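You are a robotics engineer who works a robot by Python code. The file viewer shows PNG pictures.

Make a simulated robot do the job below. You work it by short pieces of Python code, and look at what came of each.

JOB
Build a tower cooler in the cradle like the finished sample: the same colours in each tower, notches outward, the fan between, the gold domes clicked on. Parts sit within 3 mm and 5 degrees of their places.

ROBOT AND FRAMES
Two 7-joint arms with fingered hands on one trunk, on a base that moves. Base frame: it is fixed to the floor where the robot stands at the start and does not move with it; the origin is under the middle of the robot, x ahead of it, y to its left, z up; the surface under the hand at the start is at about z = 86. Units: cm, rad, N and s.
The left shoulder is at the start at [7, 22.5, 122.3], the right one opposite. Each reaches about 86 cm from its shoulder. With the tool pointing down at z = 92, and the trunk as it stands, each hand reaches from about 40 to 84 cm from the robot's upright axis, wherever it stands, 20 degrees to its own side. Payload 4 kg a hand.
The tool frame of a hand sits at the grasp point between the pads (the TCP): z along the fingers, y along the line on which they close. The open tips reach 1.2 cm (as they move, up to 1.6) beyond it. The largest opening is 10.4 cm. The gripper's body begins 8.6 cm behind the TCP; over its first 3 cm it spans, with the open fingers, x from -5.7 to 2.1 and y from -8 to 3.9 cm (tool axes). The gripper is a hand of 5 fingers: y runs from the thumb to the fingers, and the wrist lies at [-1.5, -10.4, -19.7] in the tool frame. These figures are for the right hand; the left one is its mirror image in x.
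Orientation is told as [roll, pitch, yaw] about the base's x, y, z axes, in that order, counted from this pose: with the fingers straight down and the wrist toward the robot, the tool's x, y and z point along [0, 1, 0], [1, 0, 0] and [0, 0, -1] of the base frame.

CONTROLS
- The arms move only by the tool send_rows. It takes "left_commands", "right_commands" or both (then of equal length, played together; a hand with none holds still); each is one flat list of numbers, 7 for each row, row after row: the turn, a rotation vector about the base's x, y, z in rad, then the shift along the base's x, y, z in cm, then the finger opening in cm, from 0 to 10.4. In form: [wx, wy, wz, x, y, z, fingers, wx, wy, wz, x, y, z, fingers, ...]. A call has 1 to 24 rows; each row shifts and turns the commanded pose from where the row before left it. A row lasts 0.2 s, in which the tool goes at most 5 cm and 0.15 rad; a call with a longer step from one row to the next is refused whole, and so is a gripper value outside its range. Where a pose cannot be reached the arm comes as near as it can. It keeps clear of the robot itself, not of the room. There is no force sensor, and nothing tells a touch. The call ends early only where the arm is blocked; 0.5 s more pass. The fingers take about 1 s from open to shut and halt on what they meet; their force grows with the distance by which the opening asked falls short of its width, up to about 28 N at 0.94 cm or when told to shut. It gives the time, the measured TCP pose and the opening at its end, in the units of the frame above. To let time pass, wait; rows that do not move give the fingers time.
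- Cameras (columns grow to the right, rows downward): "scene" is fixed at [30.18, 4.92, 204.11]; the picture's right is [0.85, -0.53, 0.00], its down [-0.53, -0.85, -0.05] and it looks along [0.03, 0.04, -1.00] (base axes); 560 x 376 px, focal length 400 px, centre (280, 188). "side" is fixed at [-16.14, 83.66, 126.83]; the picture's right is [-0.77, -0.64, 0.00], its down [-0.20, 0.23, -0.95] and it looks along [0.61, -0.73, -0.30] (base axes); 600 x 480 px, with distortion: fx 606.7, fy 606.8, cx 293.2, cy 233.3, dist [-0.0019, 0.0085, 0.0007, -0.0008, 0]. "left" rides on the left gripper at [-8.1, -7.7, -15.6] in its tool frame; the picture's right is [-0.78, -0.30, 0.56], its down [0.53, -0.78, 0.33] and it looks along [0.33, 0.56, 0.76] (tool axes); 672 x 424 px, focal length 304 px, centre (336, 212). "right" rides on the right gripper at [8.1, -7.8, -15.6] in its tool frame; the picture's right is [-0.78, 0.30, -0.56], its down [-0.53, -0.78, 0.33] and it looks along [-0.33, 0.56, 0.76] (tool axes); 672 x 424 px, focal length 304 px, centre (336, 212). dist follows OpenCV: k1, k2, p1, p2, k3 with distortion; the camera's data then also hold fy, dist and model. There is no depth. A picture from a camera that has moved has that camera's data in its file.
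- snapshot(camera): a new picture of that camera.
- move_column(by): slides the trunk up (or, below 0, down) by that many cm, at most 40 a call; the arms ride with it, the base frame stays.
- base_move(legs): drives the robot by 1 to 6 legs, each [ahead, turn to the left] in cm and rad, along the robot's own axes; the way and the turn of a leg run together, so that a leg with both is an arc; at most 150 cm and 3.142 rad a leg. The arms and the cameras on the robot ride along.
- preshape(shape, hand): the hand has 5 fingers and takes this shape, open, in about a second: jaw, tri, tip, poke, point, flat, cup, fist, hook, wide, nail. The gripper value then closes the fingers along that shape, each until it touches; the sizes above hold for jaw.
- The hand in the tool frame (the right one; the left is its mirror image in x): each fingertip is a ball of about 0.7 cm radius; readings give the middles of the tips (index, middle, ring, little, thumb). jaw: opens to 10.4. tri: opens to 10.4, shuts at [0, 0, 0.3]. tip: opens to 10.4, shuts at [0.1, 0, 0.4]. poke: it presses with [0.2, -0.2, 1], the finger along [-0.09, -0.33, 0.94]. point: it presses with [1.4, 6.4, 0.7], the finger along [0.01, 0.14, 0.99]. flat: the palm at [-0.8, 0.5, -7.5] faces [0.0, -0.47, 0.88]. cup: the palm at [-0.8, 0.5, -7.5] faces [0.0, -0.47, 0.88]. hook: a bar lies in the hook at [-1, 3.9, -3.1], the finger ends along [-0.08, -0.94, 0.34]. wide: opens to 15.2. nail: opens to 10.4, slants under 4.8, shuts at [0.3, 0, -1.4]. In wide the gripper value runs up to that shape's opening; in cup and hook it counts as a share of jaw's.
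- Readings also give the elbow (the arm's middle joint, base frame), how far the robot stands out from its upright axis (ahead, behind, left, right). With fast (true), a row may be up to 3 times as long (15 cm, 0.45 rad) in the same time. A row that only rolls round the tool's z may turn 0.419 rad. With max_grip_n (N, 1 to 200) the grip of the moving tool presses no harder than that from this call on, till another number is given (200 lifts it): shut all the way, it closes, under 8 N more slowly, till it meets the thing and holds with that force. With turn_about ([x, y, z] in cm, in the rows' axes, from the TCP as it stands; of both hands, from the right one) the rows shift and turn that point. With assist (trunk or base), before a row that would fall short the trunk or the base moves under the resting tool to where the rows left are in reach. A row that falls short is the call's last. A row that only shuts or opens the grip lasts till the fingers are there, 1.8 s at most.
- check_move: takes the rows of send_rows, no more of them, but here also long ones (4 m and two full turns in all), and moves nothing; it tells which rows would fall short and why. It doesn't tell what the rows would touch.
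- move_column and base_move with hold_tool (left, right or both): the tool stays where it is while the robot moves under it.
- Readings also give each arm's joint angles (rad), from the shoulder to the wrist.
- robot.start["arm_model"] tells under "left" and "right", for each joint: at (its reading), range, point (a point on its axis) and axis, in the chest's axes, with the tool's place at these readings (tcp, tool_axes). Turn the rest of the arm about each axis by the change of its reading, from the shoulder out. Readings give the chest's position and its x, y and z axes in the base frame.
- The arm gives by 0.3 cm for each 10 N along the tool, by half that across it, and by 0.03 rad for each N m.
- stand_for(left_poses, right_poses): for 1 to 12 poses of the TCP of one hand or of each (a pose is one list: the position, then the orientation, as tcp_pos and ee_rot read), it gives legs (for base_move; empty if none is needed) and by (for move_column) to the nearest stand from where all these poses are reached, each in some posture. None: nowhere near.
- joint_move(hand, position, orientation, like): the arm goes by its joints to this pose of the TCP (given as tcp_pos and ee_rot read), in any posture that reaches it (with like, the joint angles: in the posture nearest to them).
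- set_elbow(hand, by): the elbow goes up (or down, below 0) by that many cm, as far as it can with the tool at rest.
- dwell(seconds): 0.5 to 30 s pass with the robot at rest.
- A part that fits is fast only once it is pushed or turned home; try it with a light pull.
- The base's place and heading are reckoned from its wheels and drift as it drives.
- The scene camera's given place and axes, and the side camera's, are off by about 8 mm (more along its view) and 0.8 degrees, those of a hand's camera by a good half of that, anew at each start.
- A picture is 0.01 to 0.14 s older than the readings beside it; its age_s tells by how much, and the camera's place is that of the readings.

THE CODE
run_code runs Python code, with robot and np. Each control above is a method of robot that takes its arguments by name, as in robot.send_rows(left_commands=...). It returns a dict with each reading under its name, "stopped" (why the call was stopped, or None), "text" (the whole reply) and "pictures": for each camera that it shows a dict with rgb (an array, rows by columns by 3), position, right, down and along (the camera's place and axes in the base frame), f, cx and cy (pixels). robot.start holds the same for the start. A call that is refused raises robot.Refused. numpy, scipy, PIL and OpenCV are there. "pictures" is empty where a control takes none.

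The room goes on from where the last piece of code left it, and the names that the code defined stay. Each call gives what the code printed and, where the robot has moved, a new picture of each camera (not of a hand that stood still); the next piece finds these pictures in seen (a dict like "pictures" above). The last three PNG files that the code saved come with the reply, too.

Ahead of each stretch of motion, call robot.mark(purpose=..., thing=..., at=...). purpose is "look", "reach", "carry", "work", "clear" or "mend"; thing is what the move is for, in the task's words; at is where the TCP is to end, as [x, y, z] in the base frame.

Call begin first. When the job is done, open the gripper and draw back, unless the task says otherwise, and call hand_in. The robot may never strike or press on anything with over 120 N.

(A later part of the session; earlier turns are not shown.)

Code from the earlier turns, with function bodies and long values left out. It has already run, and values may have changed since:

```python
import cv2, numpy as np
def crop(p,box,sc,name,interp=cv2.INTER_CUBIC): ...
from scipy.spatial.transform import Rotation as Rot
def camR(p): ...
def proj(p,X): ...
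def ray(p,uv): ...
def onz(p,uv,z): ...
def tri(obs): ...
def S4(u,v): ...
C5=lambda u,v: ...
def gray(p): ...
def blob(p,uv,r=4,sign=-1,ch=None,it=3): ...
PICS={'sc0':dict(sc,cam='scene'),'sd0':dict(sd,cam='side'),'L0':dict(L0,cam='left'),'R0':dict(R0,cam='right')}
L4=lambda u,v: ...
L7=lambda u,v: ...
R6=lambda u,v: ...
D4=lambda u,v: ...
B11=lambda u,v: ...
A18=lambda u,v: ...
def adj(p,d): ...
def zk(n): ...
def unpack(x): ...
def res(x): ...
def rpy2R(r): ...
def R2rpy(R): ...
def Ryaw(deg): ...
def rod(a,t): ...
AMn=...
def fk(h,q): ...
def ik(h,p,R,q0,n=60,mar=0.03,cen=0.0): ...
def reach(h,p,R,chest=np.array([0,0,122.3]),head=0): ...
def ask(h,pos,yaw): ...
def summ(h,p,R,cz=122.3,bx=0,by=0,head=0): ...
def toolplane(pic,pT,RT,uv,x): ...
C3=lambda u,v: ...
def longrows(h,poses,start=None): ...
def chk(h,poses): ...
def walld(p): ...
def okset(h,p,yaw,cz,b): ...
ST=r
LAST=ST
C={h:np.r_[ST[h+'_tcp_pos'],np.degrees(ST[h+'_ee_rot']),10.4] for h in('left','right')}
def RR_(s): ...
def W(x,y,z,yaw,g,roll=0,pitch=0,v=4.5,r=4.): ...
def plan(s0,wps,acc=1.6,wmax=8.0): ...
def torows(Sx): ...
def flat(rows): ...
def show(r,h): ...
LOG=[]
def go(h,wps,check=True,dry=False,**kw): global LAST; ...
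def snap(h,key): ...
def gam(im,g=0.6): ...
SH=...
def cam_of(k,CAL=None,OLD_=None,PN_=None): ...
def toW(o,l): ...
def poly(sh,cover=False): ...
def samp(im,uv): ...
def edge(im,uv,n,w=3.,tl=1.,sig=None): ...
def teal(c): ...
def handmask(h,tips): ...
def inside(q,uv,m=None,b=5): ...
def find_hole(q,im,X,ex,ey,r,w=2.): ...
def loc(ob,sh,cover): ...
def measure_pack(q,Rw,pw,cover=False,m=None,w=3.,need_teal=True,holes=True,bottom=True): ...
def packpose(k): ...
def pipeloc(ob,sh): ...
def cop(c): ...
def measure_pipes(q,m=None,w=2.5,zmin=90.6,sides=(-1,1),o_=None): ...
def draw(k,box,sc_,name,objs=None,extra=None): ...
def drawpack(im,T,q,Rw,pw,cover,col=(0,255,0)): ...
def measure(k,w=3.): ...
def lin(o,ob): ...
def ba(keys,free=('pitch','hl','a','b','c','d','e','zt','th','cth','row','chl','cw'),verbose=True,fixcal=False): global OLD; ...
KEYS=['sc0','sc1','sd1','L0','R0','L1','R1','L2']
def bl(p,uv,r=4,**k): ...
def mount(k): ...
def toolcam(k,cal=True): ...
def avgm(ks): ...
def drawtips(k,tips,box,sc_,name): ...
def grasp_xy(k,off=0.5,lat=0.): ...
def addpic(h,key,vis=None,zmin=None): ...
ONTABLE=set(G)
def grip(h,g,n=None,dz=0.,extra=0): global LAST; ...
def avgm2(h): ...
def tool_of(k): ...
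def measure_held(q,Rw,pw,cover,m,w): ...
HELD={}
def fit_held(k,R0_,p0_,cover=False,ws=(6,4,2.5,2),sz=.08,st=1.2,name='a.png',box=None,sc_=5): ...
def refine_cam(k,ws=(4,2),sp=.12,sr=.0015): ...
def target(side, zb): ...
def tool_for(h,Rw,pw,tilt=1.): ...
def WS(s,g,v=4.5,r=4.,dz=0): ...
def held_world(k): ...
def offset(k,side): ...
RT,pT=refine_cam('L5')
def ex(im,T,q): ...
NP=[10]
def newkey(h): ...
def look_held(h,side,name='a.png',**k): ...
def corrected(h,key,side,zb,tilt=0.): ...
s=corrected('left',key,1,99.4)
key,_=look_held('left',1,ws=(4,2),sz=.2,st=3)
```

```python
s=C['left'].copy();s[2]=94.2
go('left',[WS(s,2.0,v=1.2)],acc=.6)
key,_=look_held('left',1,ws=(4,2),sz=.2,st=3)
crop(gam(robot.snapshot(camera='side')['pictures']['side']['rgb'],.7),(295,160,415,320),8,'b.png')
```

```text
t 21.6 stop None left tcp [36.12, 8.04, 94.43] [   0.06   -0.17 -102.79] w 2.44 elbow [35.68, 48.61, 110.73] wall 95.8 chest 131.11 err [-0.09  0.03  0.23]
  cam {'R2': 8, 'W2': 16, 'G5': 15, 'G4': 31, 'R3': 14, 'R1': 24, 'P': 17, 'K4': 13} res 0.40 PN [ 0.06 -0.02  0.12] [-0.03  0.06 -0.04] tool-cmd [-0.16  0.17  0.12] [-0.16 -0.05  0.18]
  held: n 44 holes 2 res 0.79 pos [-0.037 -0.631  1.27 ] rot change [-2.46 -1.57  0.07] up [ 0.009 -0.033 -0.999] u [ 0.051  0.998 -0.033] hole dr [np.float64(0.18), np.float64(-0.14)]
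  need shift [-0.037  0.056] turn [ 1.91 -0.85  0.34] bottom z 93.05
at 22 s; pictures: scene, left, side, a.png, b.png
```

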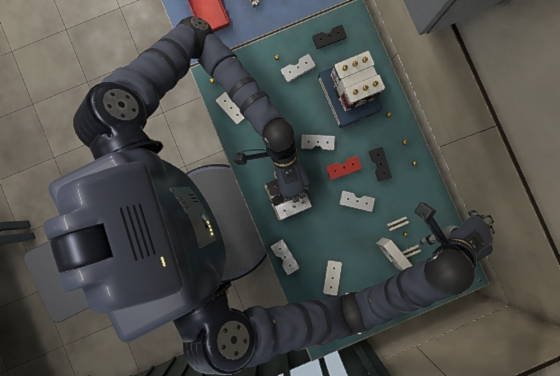

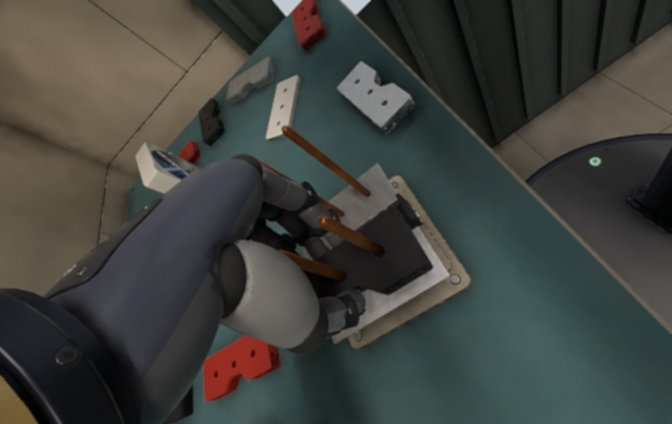

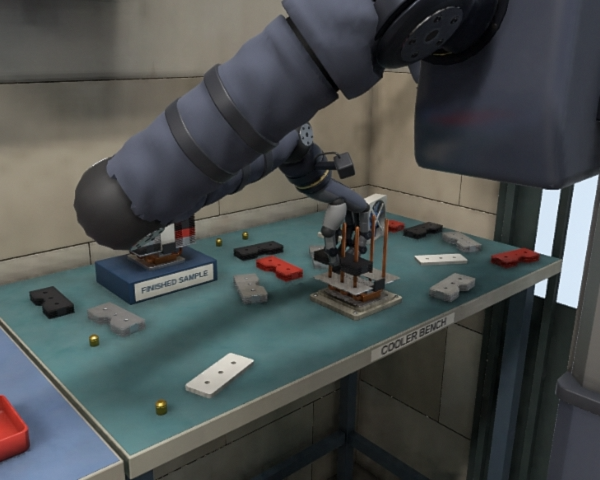

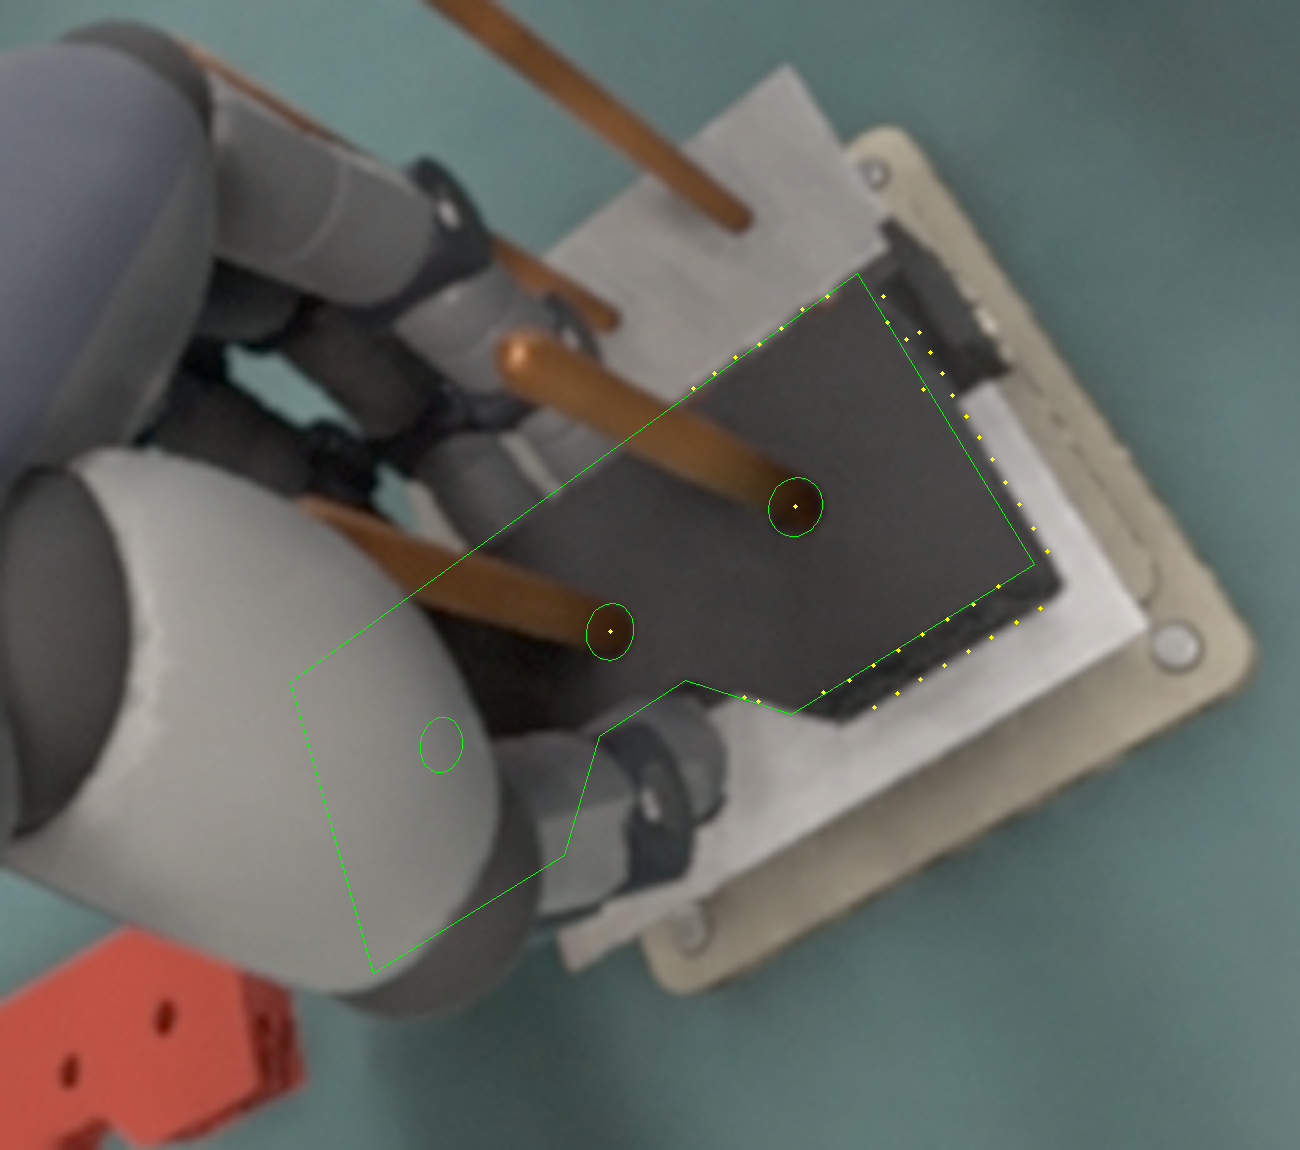

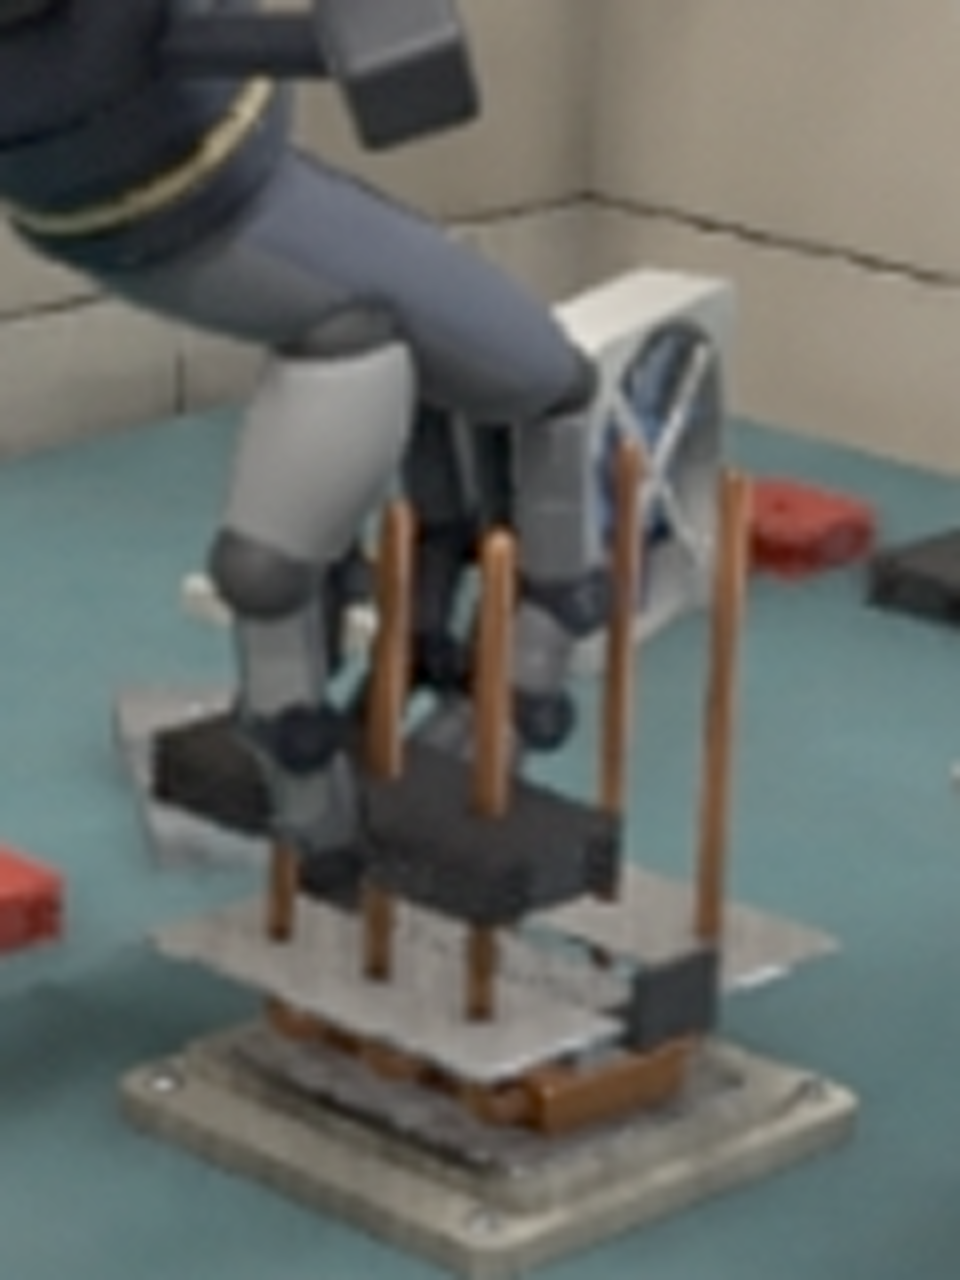

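```python
def chest(r): return np.array(r['chest position']),np.array(r['chest axes']).T
def swivel(h,q):
    sg=1 if h=='left' else -1;t,R,P,A=fk(h,q);Sh,E,Wr=P[1],P[3],P[5];u=(Wr-Sh)/np.linalg.norm(Wr-Sh)
    e1=np.array([0,0,-1.]);e1-=u*(e1@u);e1/=np.linalg.norm(e1);e2=np.cross(u,e1)*sg;return np.degrees(np.arctan2((E-Sh)@e2,(E-Sh)@e1))
prev=ST;s0=np.r_[ST['left_tcp_pos'],np.degrees(ST['left_ee_rot']),10.4]
for h,c,r in LOG:
    q=np.array(prev['left_joint angles']);cp,cR=chest(r)
    for t in np.linspace(0,1,20): s=s0+(c-s0)*t;q,e=ik(h,cR.T@(s[:3]-cp),cR.T@RR_(s),q,mar=0)
    print(np.array(r['left_joint angles']),'sw %.1f'%swivel(h,r['left_joint angles']),'pred sw %.1f'%swivel(h,q),(cp+cR@fk(h,r['left_joint angles'])[0]-r['left_tcp_pos']).round(2));prev=r;s0=c
print(swivel('left',ST['left_joint angles']),swivel('right',ST['right_joint angles']))
q1=cam_of('sd1');q0=cam_of('sc1')
for n,uv in dict(lf=(131,304.5),rf=(217,280),lb=(96.5,282)).items(): print('pedestal',n,onz(q1,uv,SH['zt']))
print('pedestal top',tri([(q1,(130.5,283)),(cam_of('L1'),(330+302/3,80+600/3))]),tri([(q1,(216.8,259.5)),(cam_of('L1'),(330+605/3,80+470/3))]))
```

```text
[ 0.552  1.087 -1.035  2.489  0.763 -1.045  0.384] sw 75.6 pred sw 68.9 [ 0.08 -0.04  0.  ]
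[ 0.37   0.981 -1.14   2.204  0.543 -0.805  0.29 ] sw 75.2 pred sw 75.3 [-0.05  0.05 -0.03]
[ 0.368  0.977 -1.14   2.203  0.538 -0.805  0.291] sw 74.9 pred sw 74.9 [-0.07  0.07 -0.  ]
[ 0.922  0.571 -1.216  2.231  1.255 -1.23  -0.227] sw 63.5 pred sw 63.9 [-0.2  -0.11  0.03]
[ 0.908  0.559 -1.229  2.206  1.232 -1.216 -0.232] sw 63.2 pred sw 63.2 [ 0.08  0.   -0.15]
[ 0.883  0.567 -1.244  2.201  1.201 -1.197 -0.237] sw 63.1 pred sw 63.2 [ 0.02  0.08 -0.11]
[ 0.778  0.578 -1.312  2.101  1.108 -1.087 -0.346] sw 63.0 pred sw 63.0 [ 0.12  0.06 -0.23]
53.54545130264038 21.880181658424497
pedestal lf [62.32  30.715 85.962]
pedestal rf [59.505 14.265 85.962]
pedestal lb [74.933 28.813 85.962]
pedestal top (array([62.194, 30.418, 89.617]), [array([0.8, 0.3]), array([-0.9, -0.2])]) (array([59.218, 14.466, 89.995]), [array([-0.2,  0. ]), array([0.2, 0. ])])
at 22 s; pictures: none, as the robot has not moved
```

```python
def hand_spheres(h,g):
    t=g/2+.7;k=.55*t+2.6;Sp=[]
    for x,z,dk in((.6,.4,0),(-1.1,.4,.6),(-2.8,0,.2),(-4.3,-1.4,-.2)):
        Sp+=[('tip',x,t,z,.72),('fing',x,(t+k+dk)/2+.3,z-1.6,.8),('fing',x,k+dk,-3.3+z*.4,.9),('fing',x,(k+dk+3.4)/2,-5.3,.85),('palm',x,3.2,-7.4,1.4)]
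    m=-.3*t-2.9
    Sp+=[('tip',0,-t,.3,.8),('thumb',0,(-t+m)/2-.2,-1.8,1.),('thumb',0,m,-4.3,1.1),('thumb',0,(m-2)/2,-6.8,1.5),('palm',0,-.5,-10,2.),('palm',-3.3,-.5,-10,2.2),('palm',-1.6,-4,-12.5,3.),('wrist',-1.5,-7,-15.5,3.6),('wrist',-1.5,-10.4,-19.7,3.8),
         ('cam',8.5,-8.5,-16.5,2.4),('cam',5,-8,-16,1.2),('cam',2.5,-7.5,-15.8,1.2)]
    A=np.array([s[1:] for s in Sp]);A[:,0]*=1 if h=='right' else -1
    return [s[0] for s in Sp],A
def arm_spheres(h,s,q,cp,cR):
    n,A=hand_spheres(h,s[6]);X=s[:3]+A[:,:3]@RR_(s).T;r=list(A[:,3]);n=list(n);X=list(X);P=fk(h,q)[2]@cR.T+cp
    for t in np.linspace(.12,1,8): X.append(P[5]+(P[3]-P[5])*t);r.append(3.8+2.4*t);n.append('fore' if t<.99 else 'elbow')
    for t in(.25,.5,.75): X.append(P[3]+(P[1]-P[3])*t);r.append(6.2);n.append('upper')
    return n,np.array(X),np.array(r)
BOX={'table':((51.6,3,76),(28.5,46,10),-9.4),'sample':((66.9,21.8,97),(5.2,5.6,7),-10),'ped':((67.1,21.3,87.9),(6.5,8.3,2),-10),'fan':((51.8,-24.2,90.5),(1.3,4.6,4.7),8),
 'cooler':((35.55,5.5,95),(3.2,3.8,5.2),-9.6),'plates':((35.55,5.5,88),(5.8,5.8,2.1),-9.6),'rwall':((41.7,-59.4,120),(80,10,120),-8.7),'bwall':((90.2,-1.5,120),(10,90,120),-9),'cab':((73,45,165),(14,30,25),-9)}
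def boxd(b,X):
    c,hs,yw=b;l=(X-np.array(c))@rod([0,0,1.],np.radians(yw));d=np.abs(l)-hs;return np.linalg.norm(np.maximum(d,0),axis=1)+np.minimum(d.max(1),0)
def sim(h,Sx,q=None,dz=0.,thr=4.,other=True):
    cp,cR=chest(LAST);cp=cp+[0,0,dz];q=np.array(LAST[h+'_joint angles'] if q is None else q);best={};o='left' if h=='right' else 'right'
    no,Xo,ro=arm_spheres(o,C[o]+[0,0,dz,0,0,0,0],LAST[o+'_joint angles'],cp,cR);emax=0;lim=np.full(7,9.)
    for i,(a,b) in enumerate(zip(Sx,Sx[1:])):
        for t in(.5,1):
            s=a+(b-a)*t;q,e=ik(h,cR.T@(s[:3]-cp),cR.T@RR_(s),q,mar=0.);emax=max(emax,e);lim=np.minimum(lim,np.minimum(q-AMn[h]['rg'][:,0],AMn[h]['rg'][:,1]-q))
            n,X,r=arm_spheres(h,s,q,cp,cR);Dd={k:boxd(b_,X)-r for k,b_ in BOX.items()}
            Dd['torso']=boxd((cp+cR@[-2,0,-5],(12.5,15,13),-5.6),X)-r+100*np.array([m in('upper',) for m in n])
            if other: Dd['other']=(np.linalg.norm(X[:,None]-Xo[None],axis=2)-ro).min(1)-r
            for k,d in Dd.items():
                for j in np.where(d<thr)[0]:
                    g='hand' if n[j] in('tip','fing','thumb') else n[j]
                    if d[j]<best.get((k,g),(99,))[0]: best[k,g]=(round(float(d[j]),1),i+1)
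    print('  sim',h,len(Sx)-1,'rows ikerr %.3f'%emax,'sw %.0f'%swivel(h,q),'elbow',(fk(h,q)[2][3]@cR.T+cp).round(0),'near limits',[j+1 for j in range(7) if lim[j]<.03],{k[0]+'/'+k[1]:v for k,v in best.items()})
    return q
def setsw(h,q,sw):
    # the same tool pose with another elbow swivel (model only)
    q=np.array(q);p,R=fk(h,q)[:2]
    for _ in range(200):
        d=sw-swivel(h,q)
        if abs(d)<.7:break
        t,Rc,P,A=fk(h,q);nv=np.linalg.svd(np.r_[np.cross(A,t-P).T/20,A.T])[2][-1];nv*=np.sign(swivel(h,q+nv*1e-3)-swivel(h,q))*np.sign(d)
        q,e=ik(h,p,R,q+nv*.02,mar=0)
    return q
c=C['left'].copy();c[6]=3.7
xy,yw=grasp_xy('G1')
sim('left',plan(c,[WS(c,3.7,dz=9,v=3,r=1.5),W(47,28,103,-96,5,r=6),W(*xy,96,yw,5.)]));
xy,yw=grasp_xy('G2');keep=C['left'];
Sx=plan(C['right'],[W(*xy,98,yw,5.5,r=3),W(*xy,87.2,yw,5.5)])
for sw in(22,45,60): q=sim('right',Sx,q=setsw('right',LAST['right_joint angles'],sw),other=False)
xy,yw=grasp_xy('G4');Sx=plan(C['right'],[W(*xy,94,yw,5.5,r=3),W(*xy,87.2,yw,5.5)]);sim('right',Sx,other=False);sim('right',Sx,dz=8,other=False)
```

```text
sim left 15 rows ikerr 0.000 sw 77 elbow [ 32.  59. 119.] near limits [] {'cooler/hand': (-3.4, 2), 'cooler/palm': (0.4, 1), 'plates/hand': (3.4, 1), 'sample/hand': (1.8, 14), 'sample/palm': (2.1, 14)}
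  sim right 15 rows ikerr 0.001 sw 23 elbow [ 23. -14. 101.] near limits [6] {'sample/hand': (2.5, 12), 'sample/palm': (3.0, 12), 'ped/hand': (1.0, 15), 'cooler/fore': (0.8, 15), 'table/hand': (0.1, 15), 'cooler/cam': (2.8, 15), 'ped/palm': (3.8, 15)}
  sim right 15 rows ikerr 0.001 sw 43 elbow [ 27. -19. 105.] near limits [] {'sample/hand': (2.5, 12), 'sample/palm': (3.0, 12), 'ped/hand': (1.0, 15), 'table/hand': (0.1, 15), 'cooler/cam': (2.8, 15), 'cooler/fore': (3.2, 15), 'ped/palm': (3.8, 15)}
  sim right 15 rows ikerr 0.001 sw 56 elbow [ 31. -21. 108.] near limits [] {'sample/hand': (2.5, 12), 'sample/palm': (3.0, 12), 'ped/hand': (1.0, 15), 'table/hand': (0.1, 15), 'cooler/cam': (2.8, 15), 'ped/palm': (3.8, 15)}
  sim right 14 rows ikerr 0.302 sw 74 elbow [  6. -39. 115.] near limits [4, 6] {'rwall/elbow': (-3.0, 10), 'rwall/fore': (0.9, 10), 'torso/cam': (2.5, 11), 'torso/wrist': (3.6, 12), 'table/hand': (0.1, 14)}
  sim right 14 rows ikerr 0.001 sw 17 elbow [-13. -19. 116.] near limits [4] {'table/hand': (0.1, 14)}
at 22 s; pictures: none, as the robot has not moved
```

```python
xy,yw=grasp_xy('G1')
robot.mark(purpose='clear',thing='black fin pack, left tower layer 1',at=[float(C['left'][0]),float(C['left'][1]),103.])
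grip('left',3.7)
crop(gam(robot.snapshot(camera='side')['pictures']['side']['rgb'],.7),(295,160,415,320),7,'b.png')
c=C['left'].copy()
robot.mark(purpose='reach',thing='grey fin pack',at=[*map(float,xy),87.2])
wps=[WS(c,3.7,dz=9.5,v=3,r=1.8),W(46,29,103,-96,4.8,r=7),W(xy[0]-.5,xy[1]+.8,95,yw,4.8)]
sim('left',plan(c,wps));r=go('left',wps)
ZM=91.6
addpic('left','L6');KEYS.append('L6')
for w in(4,2): measure('L6',w);ba(KEYS,verbose=w==2)
draw('L6',(200,0,672,424),3,'a.png')
```

```text
t 22.8 stop None left tcp [36.13, 8.03, 94.42] [   0.06   -0.17 -102.79] w 3.55 elbow [35.66, 48.76, 111.27] wall 96.0 chest 131.11 err [-0.08  0.02  0.22]
  tips [[-0.63, 2.51, 0.38], [1.14, 2.56, 0.43], [2.86, 2.67, 0.01], [4.31, 2.85, -1.14], [-0.04, -2.74, 0.38]]
  sim left 15 rows ikerr 0.000 sw 78 elbow [ 32.  59. 119.] near limits [] {'cooler/hand': (-3.4, 2), 'cooler/palm': (0.5, 1), 'plates/hand': (3.4, 1), 'sample/hand': (2.8, 14), 'sample/palm': (3.1, 14)}
 t 26.2 stop None left tcp [57.77, 36.36, 95.12] [  0.17  -0.17 -92.13] w 4.77 elbow [31.55, 59.26, 118.38] wall 105.8 chest 131.07 err [-0.22 -0.14  0.12]
{'sc0': (230, 0.32), 'sc1': (174, 0.28), 'sd1': (276, 0.35), 'L0': (174, 0.56), 'R0': (55, 0.36), 'L1': (145, 0.46), 'R1': (69, 0.38), 'L2': (175, 0.37), 'L3': (97, 0.39), 'L5': (151, 0.4), 'L6': (156, 0.55)}
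scene [-0.007  0.432 -0.074] [0.767 0.318 0.089] sd [0.121 0.163 0.11 ] [0.338 0.258 0.243]
side [ 0.197  0.392 -0.406] [-0.379 -0.019  0.212] sd [0.047 0.114 0.044] [0.205 0.191 0.18 ]
left [-0.17   0.127  0.219] [-0.057  0.008  0.155] sd [0.067 0.055 0.081] [0.111 0.08  0.146]
right [ 0.024  0.369 -0.   ] [-0.02  -0.065 -0.093] sd [0.165 0.18  0.13 ] [0.159 0.151 0.186]
old [ 0.118  0.194 -0.006] {'pitch': 2.804, 'hl': 4.812, 'a': 2.011, 'b': 2.008, 'c': 1.033, 'd': 0.662, 'e': 1.663, 'zt': 85.944, 'th': 1.324, 'cth': 0.53, 'row': 3.392, 'ztip': 100.0, 'zpl': 90.0, 'chl': 4.828, 'cw': 2.037, 'hr': 0.34, 'pr': 0.3} sd zt 0.186
{'G1': (58.52, 36.15, -92.25), 'G2': (51.45, 14.19, 54.96), 'G3': (51.74, -6.67, -135.73), 'G4': (25.13, -9.02, -1.05), 'G5': (34.93, -33.73, -125.88), 'K1': (71.62, 39.13, -101.31), 'K2': (39.43, 22.06, -59.07), 'K3': (63.49, -1.2, -15.5), 'K4': (44.88, -35.73, -8.68), 'P': (35.53, 5.49, 80.32), 'R1': (53.87, 3.7, -102.54), 'R2': (54.65, -34.48, 82.27), 'R3': (22.32, -31.11, -20.86), 'W1': (35.3, 36.68, 9.7), 'W2': (33.61, -21.63, -41.88)}
{'L1': [0.03, -0.02, 0.0, -0.01, 0.03, 0.07], 'R1': [-0.04, -0.03, -0.03, 0.03, -0.02, 0.01], 'L2': [-0.01, 0.02, 0.05, 0.01, -0.02, -0.02], 'L3': [-0.04, -0.01, -0.02, -0.02, 0.02, 0.05], 'L5': [0.05, -0.09, -0.03, 0.02, -0.02, -0.03], 'L6': [0.03, 0.01, -0.01, -0.02, 0.01, -0.0]}
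at 26 s; pictures: scene, left, side, b.png, a.png
```

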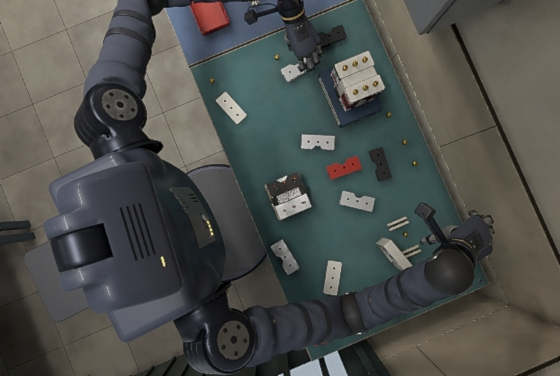

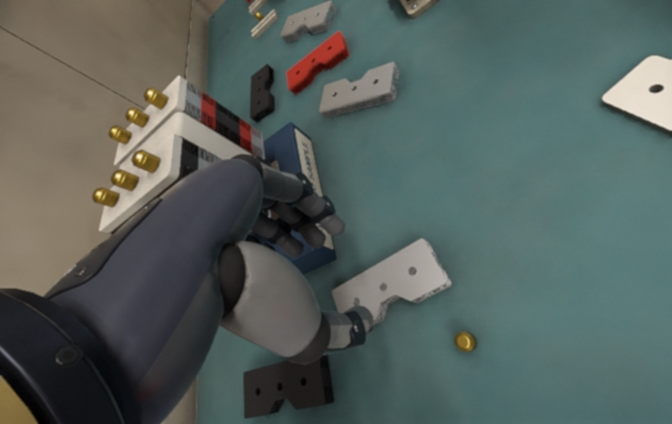

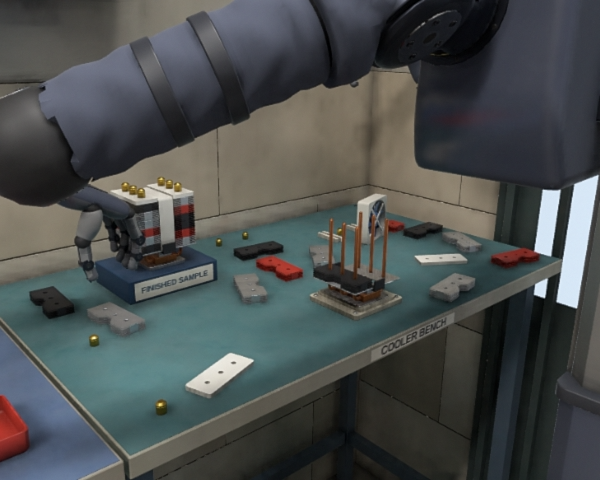

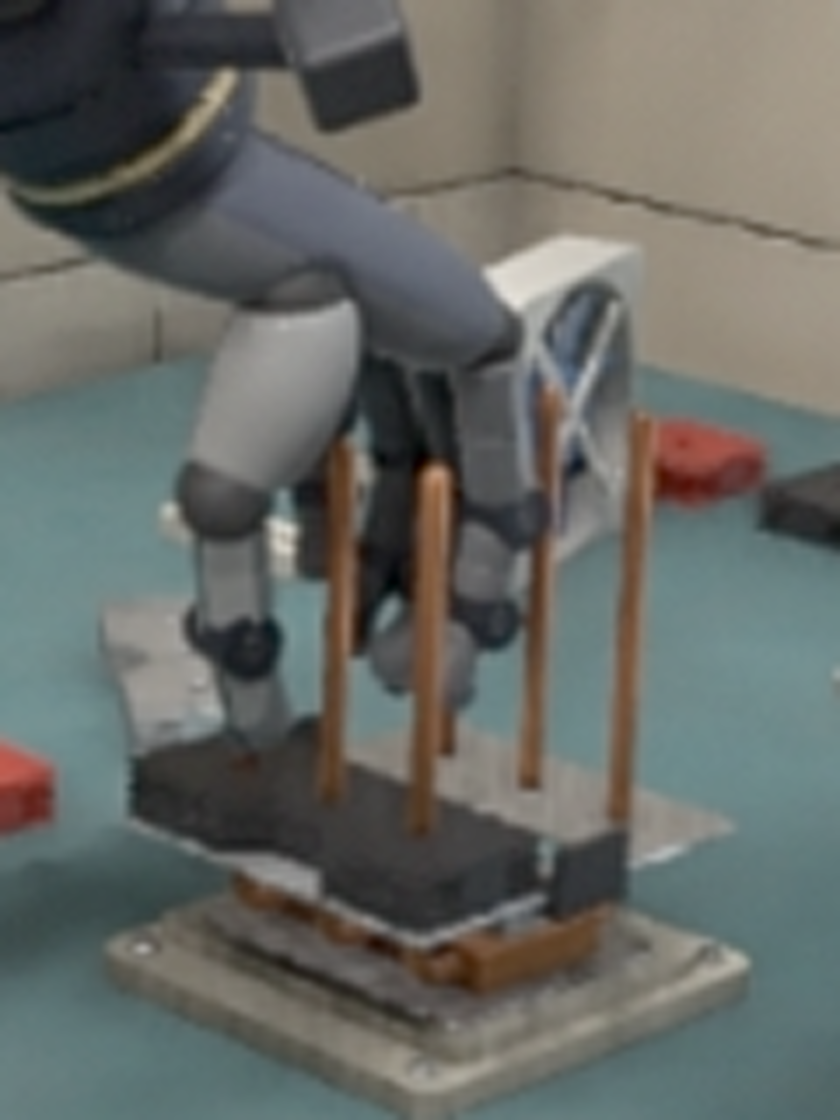

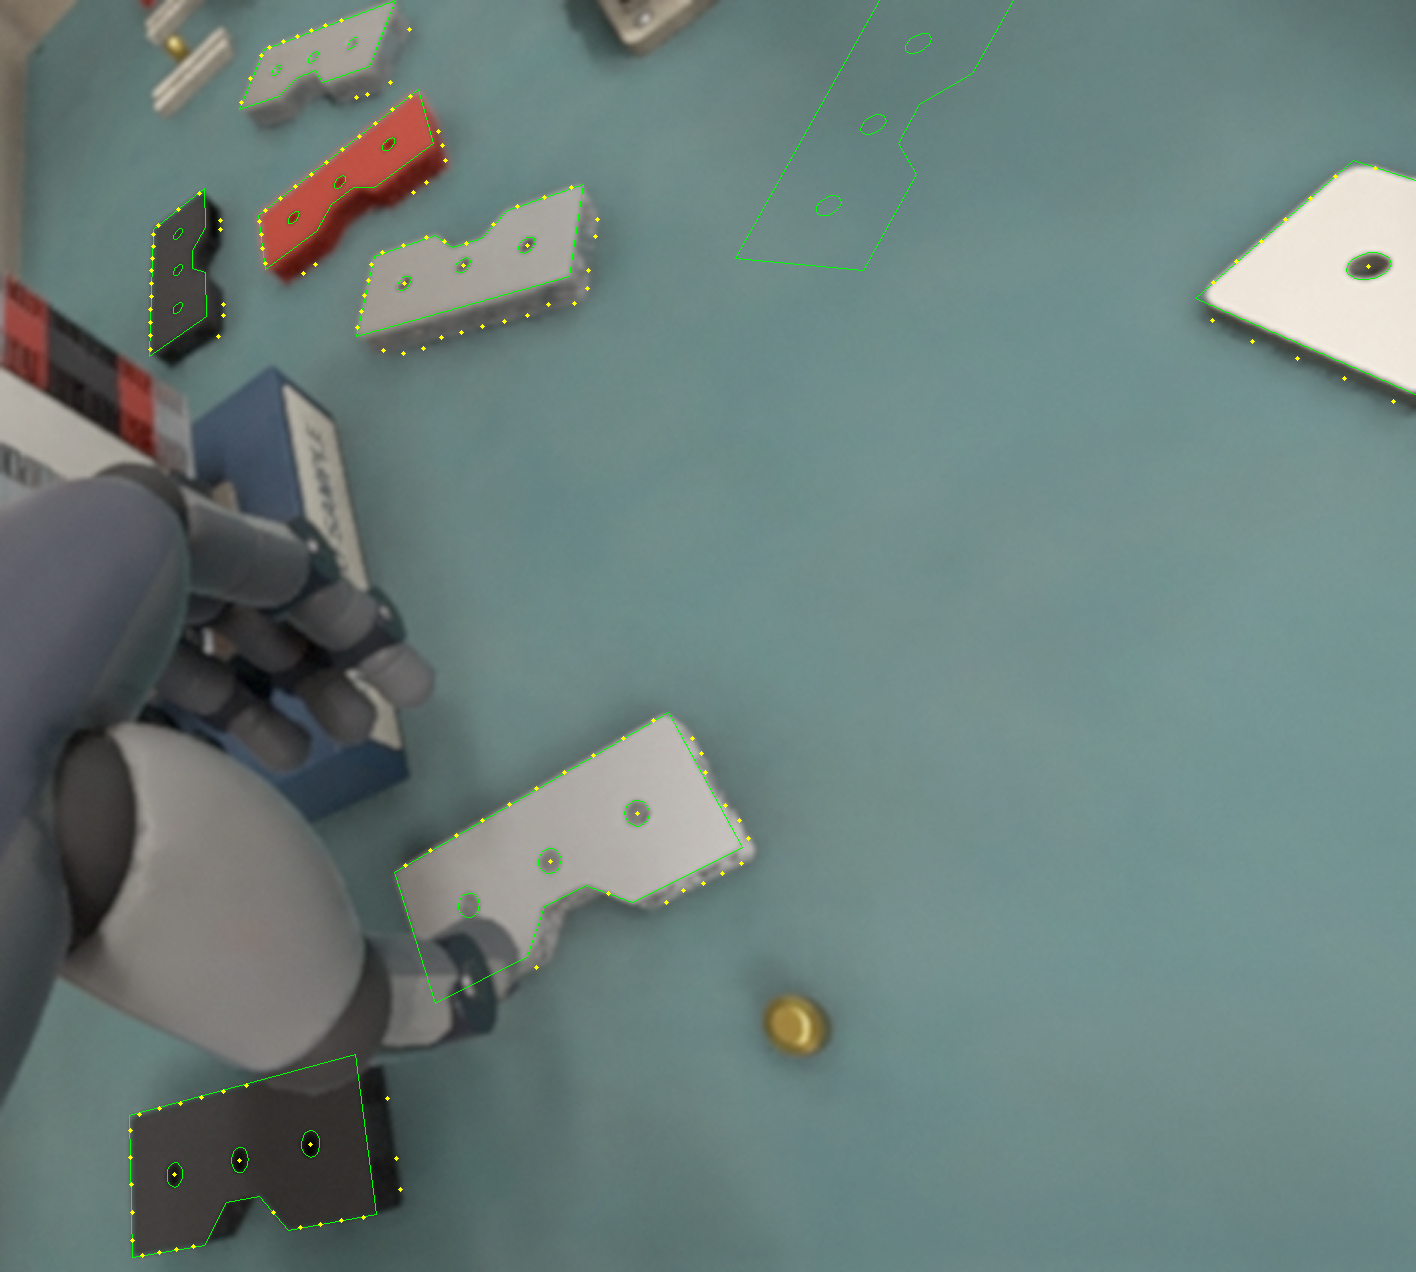

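```python
xy,yw=grasp_xy('G2')
wps=[W(50,4,104,40,6.5,r=8),W(xy[0]-.5,xy[1]-.5,96,yw,5.)]
sim('right',plan(C['right'],wps))
robot.mark(purpose='reach',thing='grey fin pack',at=[*map(float,xy),87.2])
r=go('right',wps);print(swivel('right',r['right_joint angles']),r['right_joint angles'])
addpic('right','R2');KEYS.append('R2')
for w in(4,2): measure('R2',w);ba(KEYS,verbose=w==2)
draw('R2',(0,0,472,424),3,'a.png')
sim('right',plan(C['right'],[W(*xy,87.2,yw,5.)]))
```

```text
sim right 13 rows ikerr 0.001 sw 23 elbow [ 25. -14. 102.] near limits [6] {'sample/hand': (3.3, 13), 'sample/palm': (3.7, 13)}
 t 29.3 stop None right tcp [51.32, 14.31, 95.96] [ 0.17  0.17 55.18] w 5.0 elbow [28.21, -17.93, 105.48] wall 28.9 chest 131.14 err [ 0.08  0.22 -0.04]
36.8600530999692 [0.607, 0.222, -0.901, 1.796, 0.668, -1.325, -0.021]
{'sc0': (230, 0.32), 'sc1': (174, 0.28), 'sd1': (276, 0.33), 'L0': (174, 0.57), 'R0': (55, 0.35), 'L1': (145, 0.46), 'R1': (69, 0.36), 'L2': (175, 0.36), 'L3': (97, 0.42), 'L5': (151, 0.38), 'L6': (156, 0.54), 'R2': (129, 0.3)}
scene [ 0.033  0.411 -0.112] [0.88  0.402 0.132] sd [0.117 0.16  0.1  ] [0.332 0.249 0.233]
side [ 0.196  0.346 -0.417] [-0.32  -0.035  0.292] sd [0.046 0.104 0.042] [0.198 0.188 0.173]
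left [-0.201  0.12   0.179] [-0.056 -0.034  0.172] sd [0.063 0.052 0.072] [0.108 0.077 0.143]
right [-0.063  0.322  0.002] [-0.009 -0.135  0.065] sd [0.093 0.082 0.081] [0.115 0.09  0.147]
old [ 0.074  0.174 -0.005] {'pitch': 2.802, 'hl': 4.808, 'a': 2.01, 'b': 2.007, 'c': 1.029, 'd': 0.66, 'e': 1.66, 'zt': 85.935, 'th': 1.333, 'cth': 0.545, 'row': 3.392, 'ztip': 100.0, 'zpl': 90.0, 'chl': 4.827, 'cw': 2.022, 'hr': 0.34, 'pr': 0.3} sd zt 0.181
{'G1': (58.5, 36.13, -92.19), 'G2': (51.46, 14.15, 55.06), 'G3': (51.77, -6.69, -135.68), 'G4': (25.16, -9.07, -0.99), 'G5': (34.98, -33.75, -125.84), 'K1': (71.6, 39.12, -101.26), 'K2': (39.42, 22.02, -59.01), 'K3': (63.5, -1.23, -15.48), 'K4': (44.93, -35.74, -8.63), 'P': (35.55, 5.45, 80.39), 'R1': (53.89, 3.67, -102.46), 'R2': (54.68, -34.45, 82.29), 'R3': (22.38, -31.15, -20.82), 'W1': (35.28, 36.63, 9.66), 'W2': (33.65, -21.66, -41.83)}
{'R1': [-0.03, -0.01, 0.0, 0.0, -0.02, 0.03], 'L2': [-0.01, 0.01, 0.06, 0.0, -0.03, -0.03], 'L3': [-0.05, -0.01, -0.02, -0.03, 0.02, 0.05], 'L5': [0.05, -0.1, -0.03, 0.05, -0.03, -0.03], 'L6': [0.03, 0.02, -0.0, -0.02, 0.01, 0.0], 'R2': [0.0, -0.02, -0.05, 0.03, 0.03, -0.07]}
  sim right 5 rows ikerr 0.001 sw 36 elbow [ 26. -17. 103.] near limits [] {'sample/hand': (2.7, 5), 'sample/palm': (3.0, 5), 'ped/hand': (1.1, 5), 'table/hand': (0.1, 5), 'cooler/fore': (2.4, 5), 'cooler/cam': (2.8, 5), 'ped/palm': (3.8, 5)}
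at 29 s; pictures: scene, right, side, a.png
```

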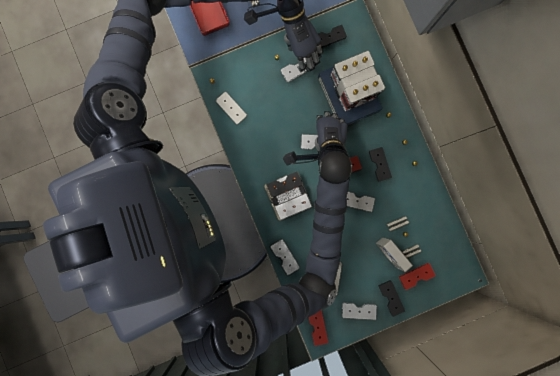

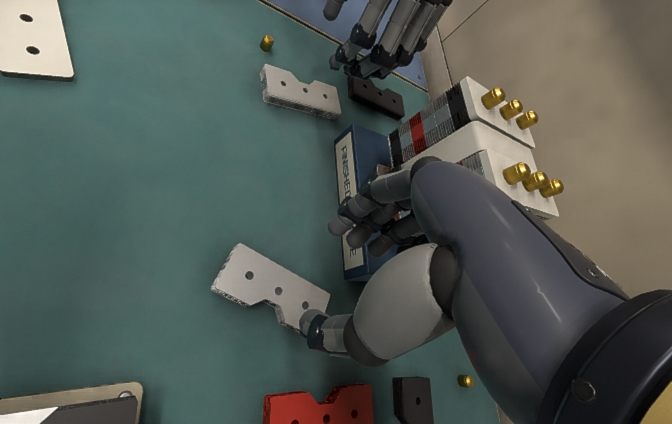

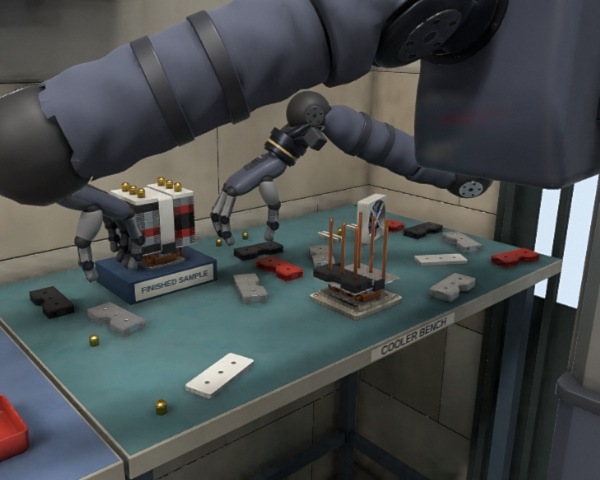

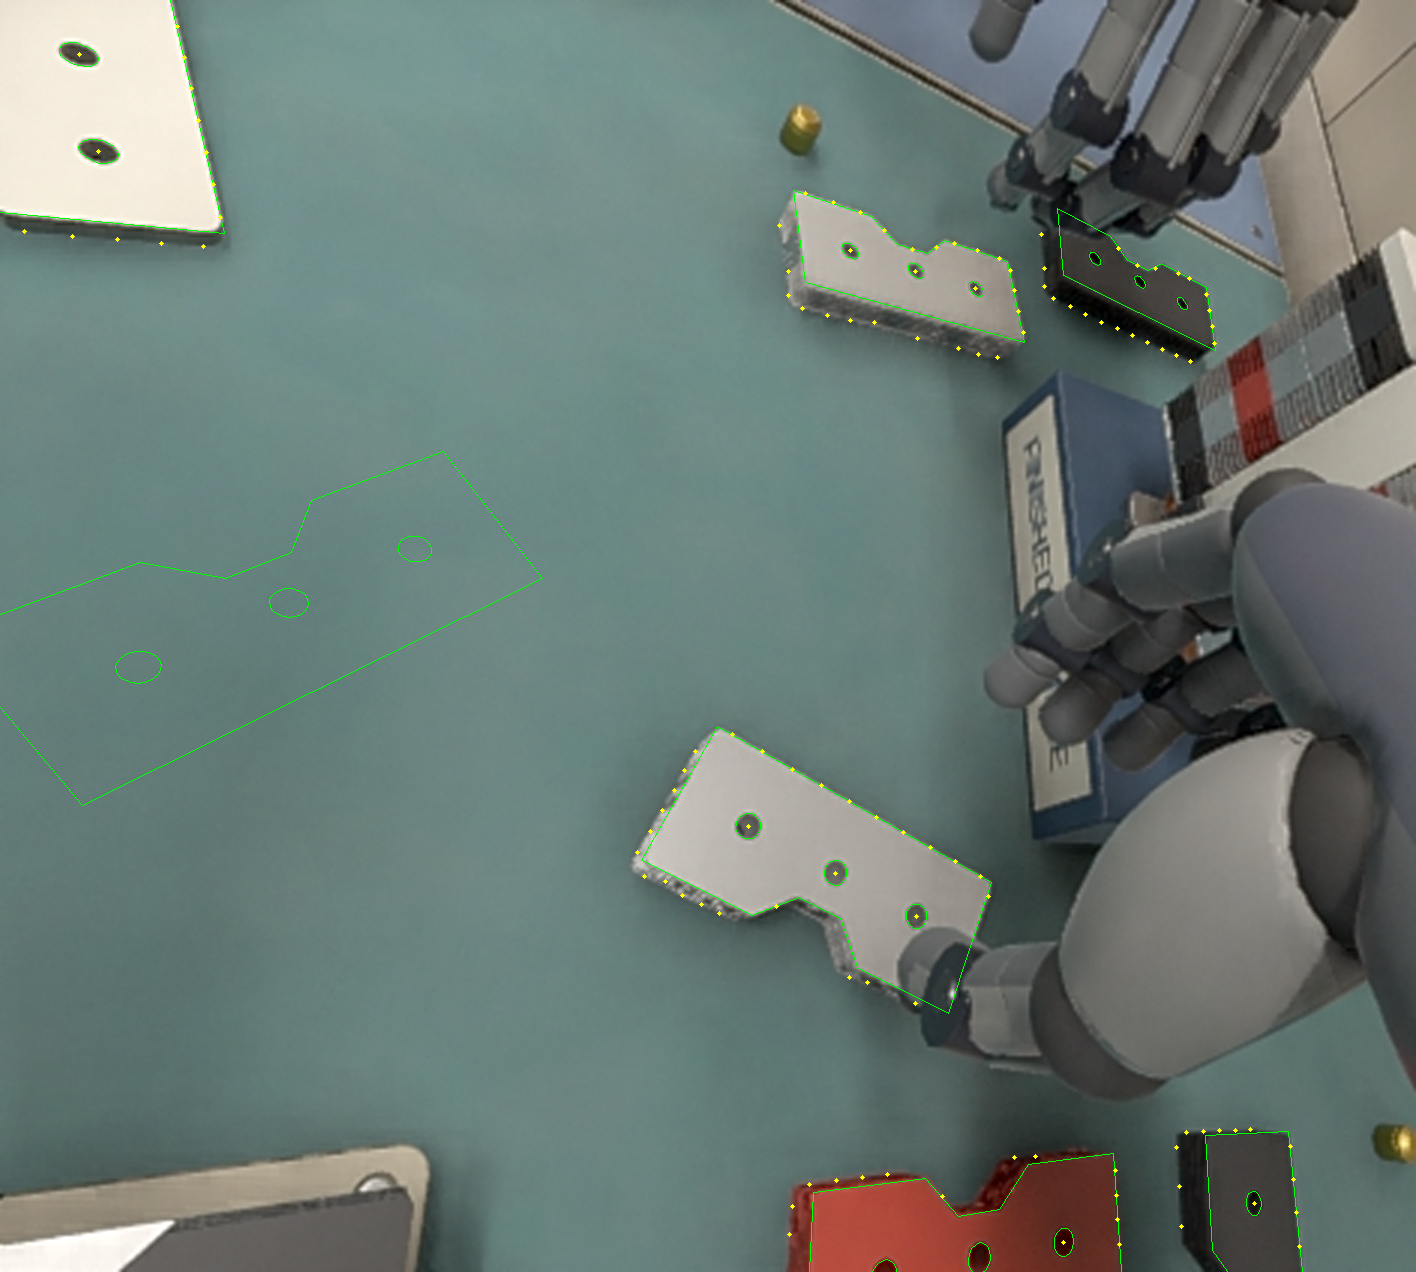

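```python
def bias(key):
    RT,pT=tool_of(key);c=PICS[key]['cmd'];return pT-c[:3],np.degrees(Rot.from_matrix(RT@RR_(c).T).as_rotvec())
def go2(h,wps,tail=None,n=None,**kw):
    # path, then a row that only works the fingers
    global LAST
    Sx=plan(C[h],wps,**kw);rows=torows(Sx)
    if tail is not None: rows=np.r_[rows,[[0,0,0,0,0,0,tail]]];Sx=np.r_[Sx,[np.r_[Sx[-1][:6],tail]]]
    assert len(rows)<=24,len(rows)
    t=robot.check_move(**{h+'_commands':flat(rows)})['text']
    if not t.startswith('every row'): print(t); raise RuntimeError('not in reach')
    r=robot.send_rows(**{h+'_commands':flat(rows)},**({} if n is None else dict(max_grip_n=n)));LAST=r;C[h]=Sx[-1].copy();LOG.append((h,C[h].copy(),r));show(r,h)
    if r['stopped']: print(r['text']); raise RuntimeError('stopped')
    return r
NAME={'K':'black fin pack','G':'grey fin pack','R':'red fin pack','W':'white cover plate'}
def pick(h,k,key,zg=87.22,g=2.0,n=15,name='a.png',off=.5,lat=0.,flip=False,yaw0=4.):
    xy,yw=grasp_xy(k,off,lat);b,br=bias(key);yw+=180*flip;yw=C[h][5]+(yw-br[2]-C[h][5]+180)%360-180
    s=np.r_[xy-b[:2],zg-b[2],0,0,yw];g0=C[h][6]
    robot.mark(purpose='reach',thing=NAME[k[0]],at=[*map(float,s[:3])])
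    r=go2(h,[WS(s,g0,v=3,dz=2.5,r=1.2),WS(s,g0,v=1.3)],tail=g,n=n);print('  tips',r[h+'_fingertips'])
    ONTABLE.discard(k);k2=newkey(h);addpic(h,k2);RT,pT=refine_cam(k2);Rw,pw=packpose(k)
    fit_held(k2,RT.T@rod([0,0,1.],np.radians(yaw0*(1 if h=='left' else -1)))@Rw,RT.T@(pw-pT),cover=k[0]=='W',sz=.06,st=.8,name=name);return k2
key=pick('right','G2','R2')
```

```text
t 32.0 stop None right tcp [51.88, 14.22, 87.19] [ 0.17  0.06 55.18] w 2.6 elbow [26.07, -17.53, 103.68] wall 29.0 chest 131.14 err [ 0.13 -0.13 -0.08]
  tips [[0.66, 2.02, 0.41], [-1.13, 2.0, 0.4], [-2.77, 1.87, -0.06], [-4.27, 1.81, -1.15], [0.08, -2.04, 0.17]]
  cam {'K1': 26, 'R1': 8, 'G1': 31} res 0.52 PN [-0.03 -0.07  0.15] [-0.11  0.12 -0.05] tool-cmd [ 0.06  0.06 -0.1 ] [-0.07  0.03  0.28]
  held: n 48 holes 2 res 0.25 pos [ 0.194 -0.39   1.255] rot change [0.18 0.17 0.53] up [-0.003  0.002 -1.   ] u [-0.08   0.997  0.002] hole dr [np.float64(-0.11), np.float64(-0.04)]
at 32 s; pictures: scene, right, side, a.png
```

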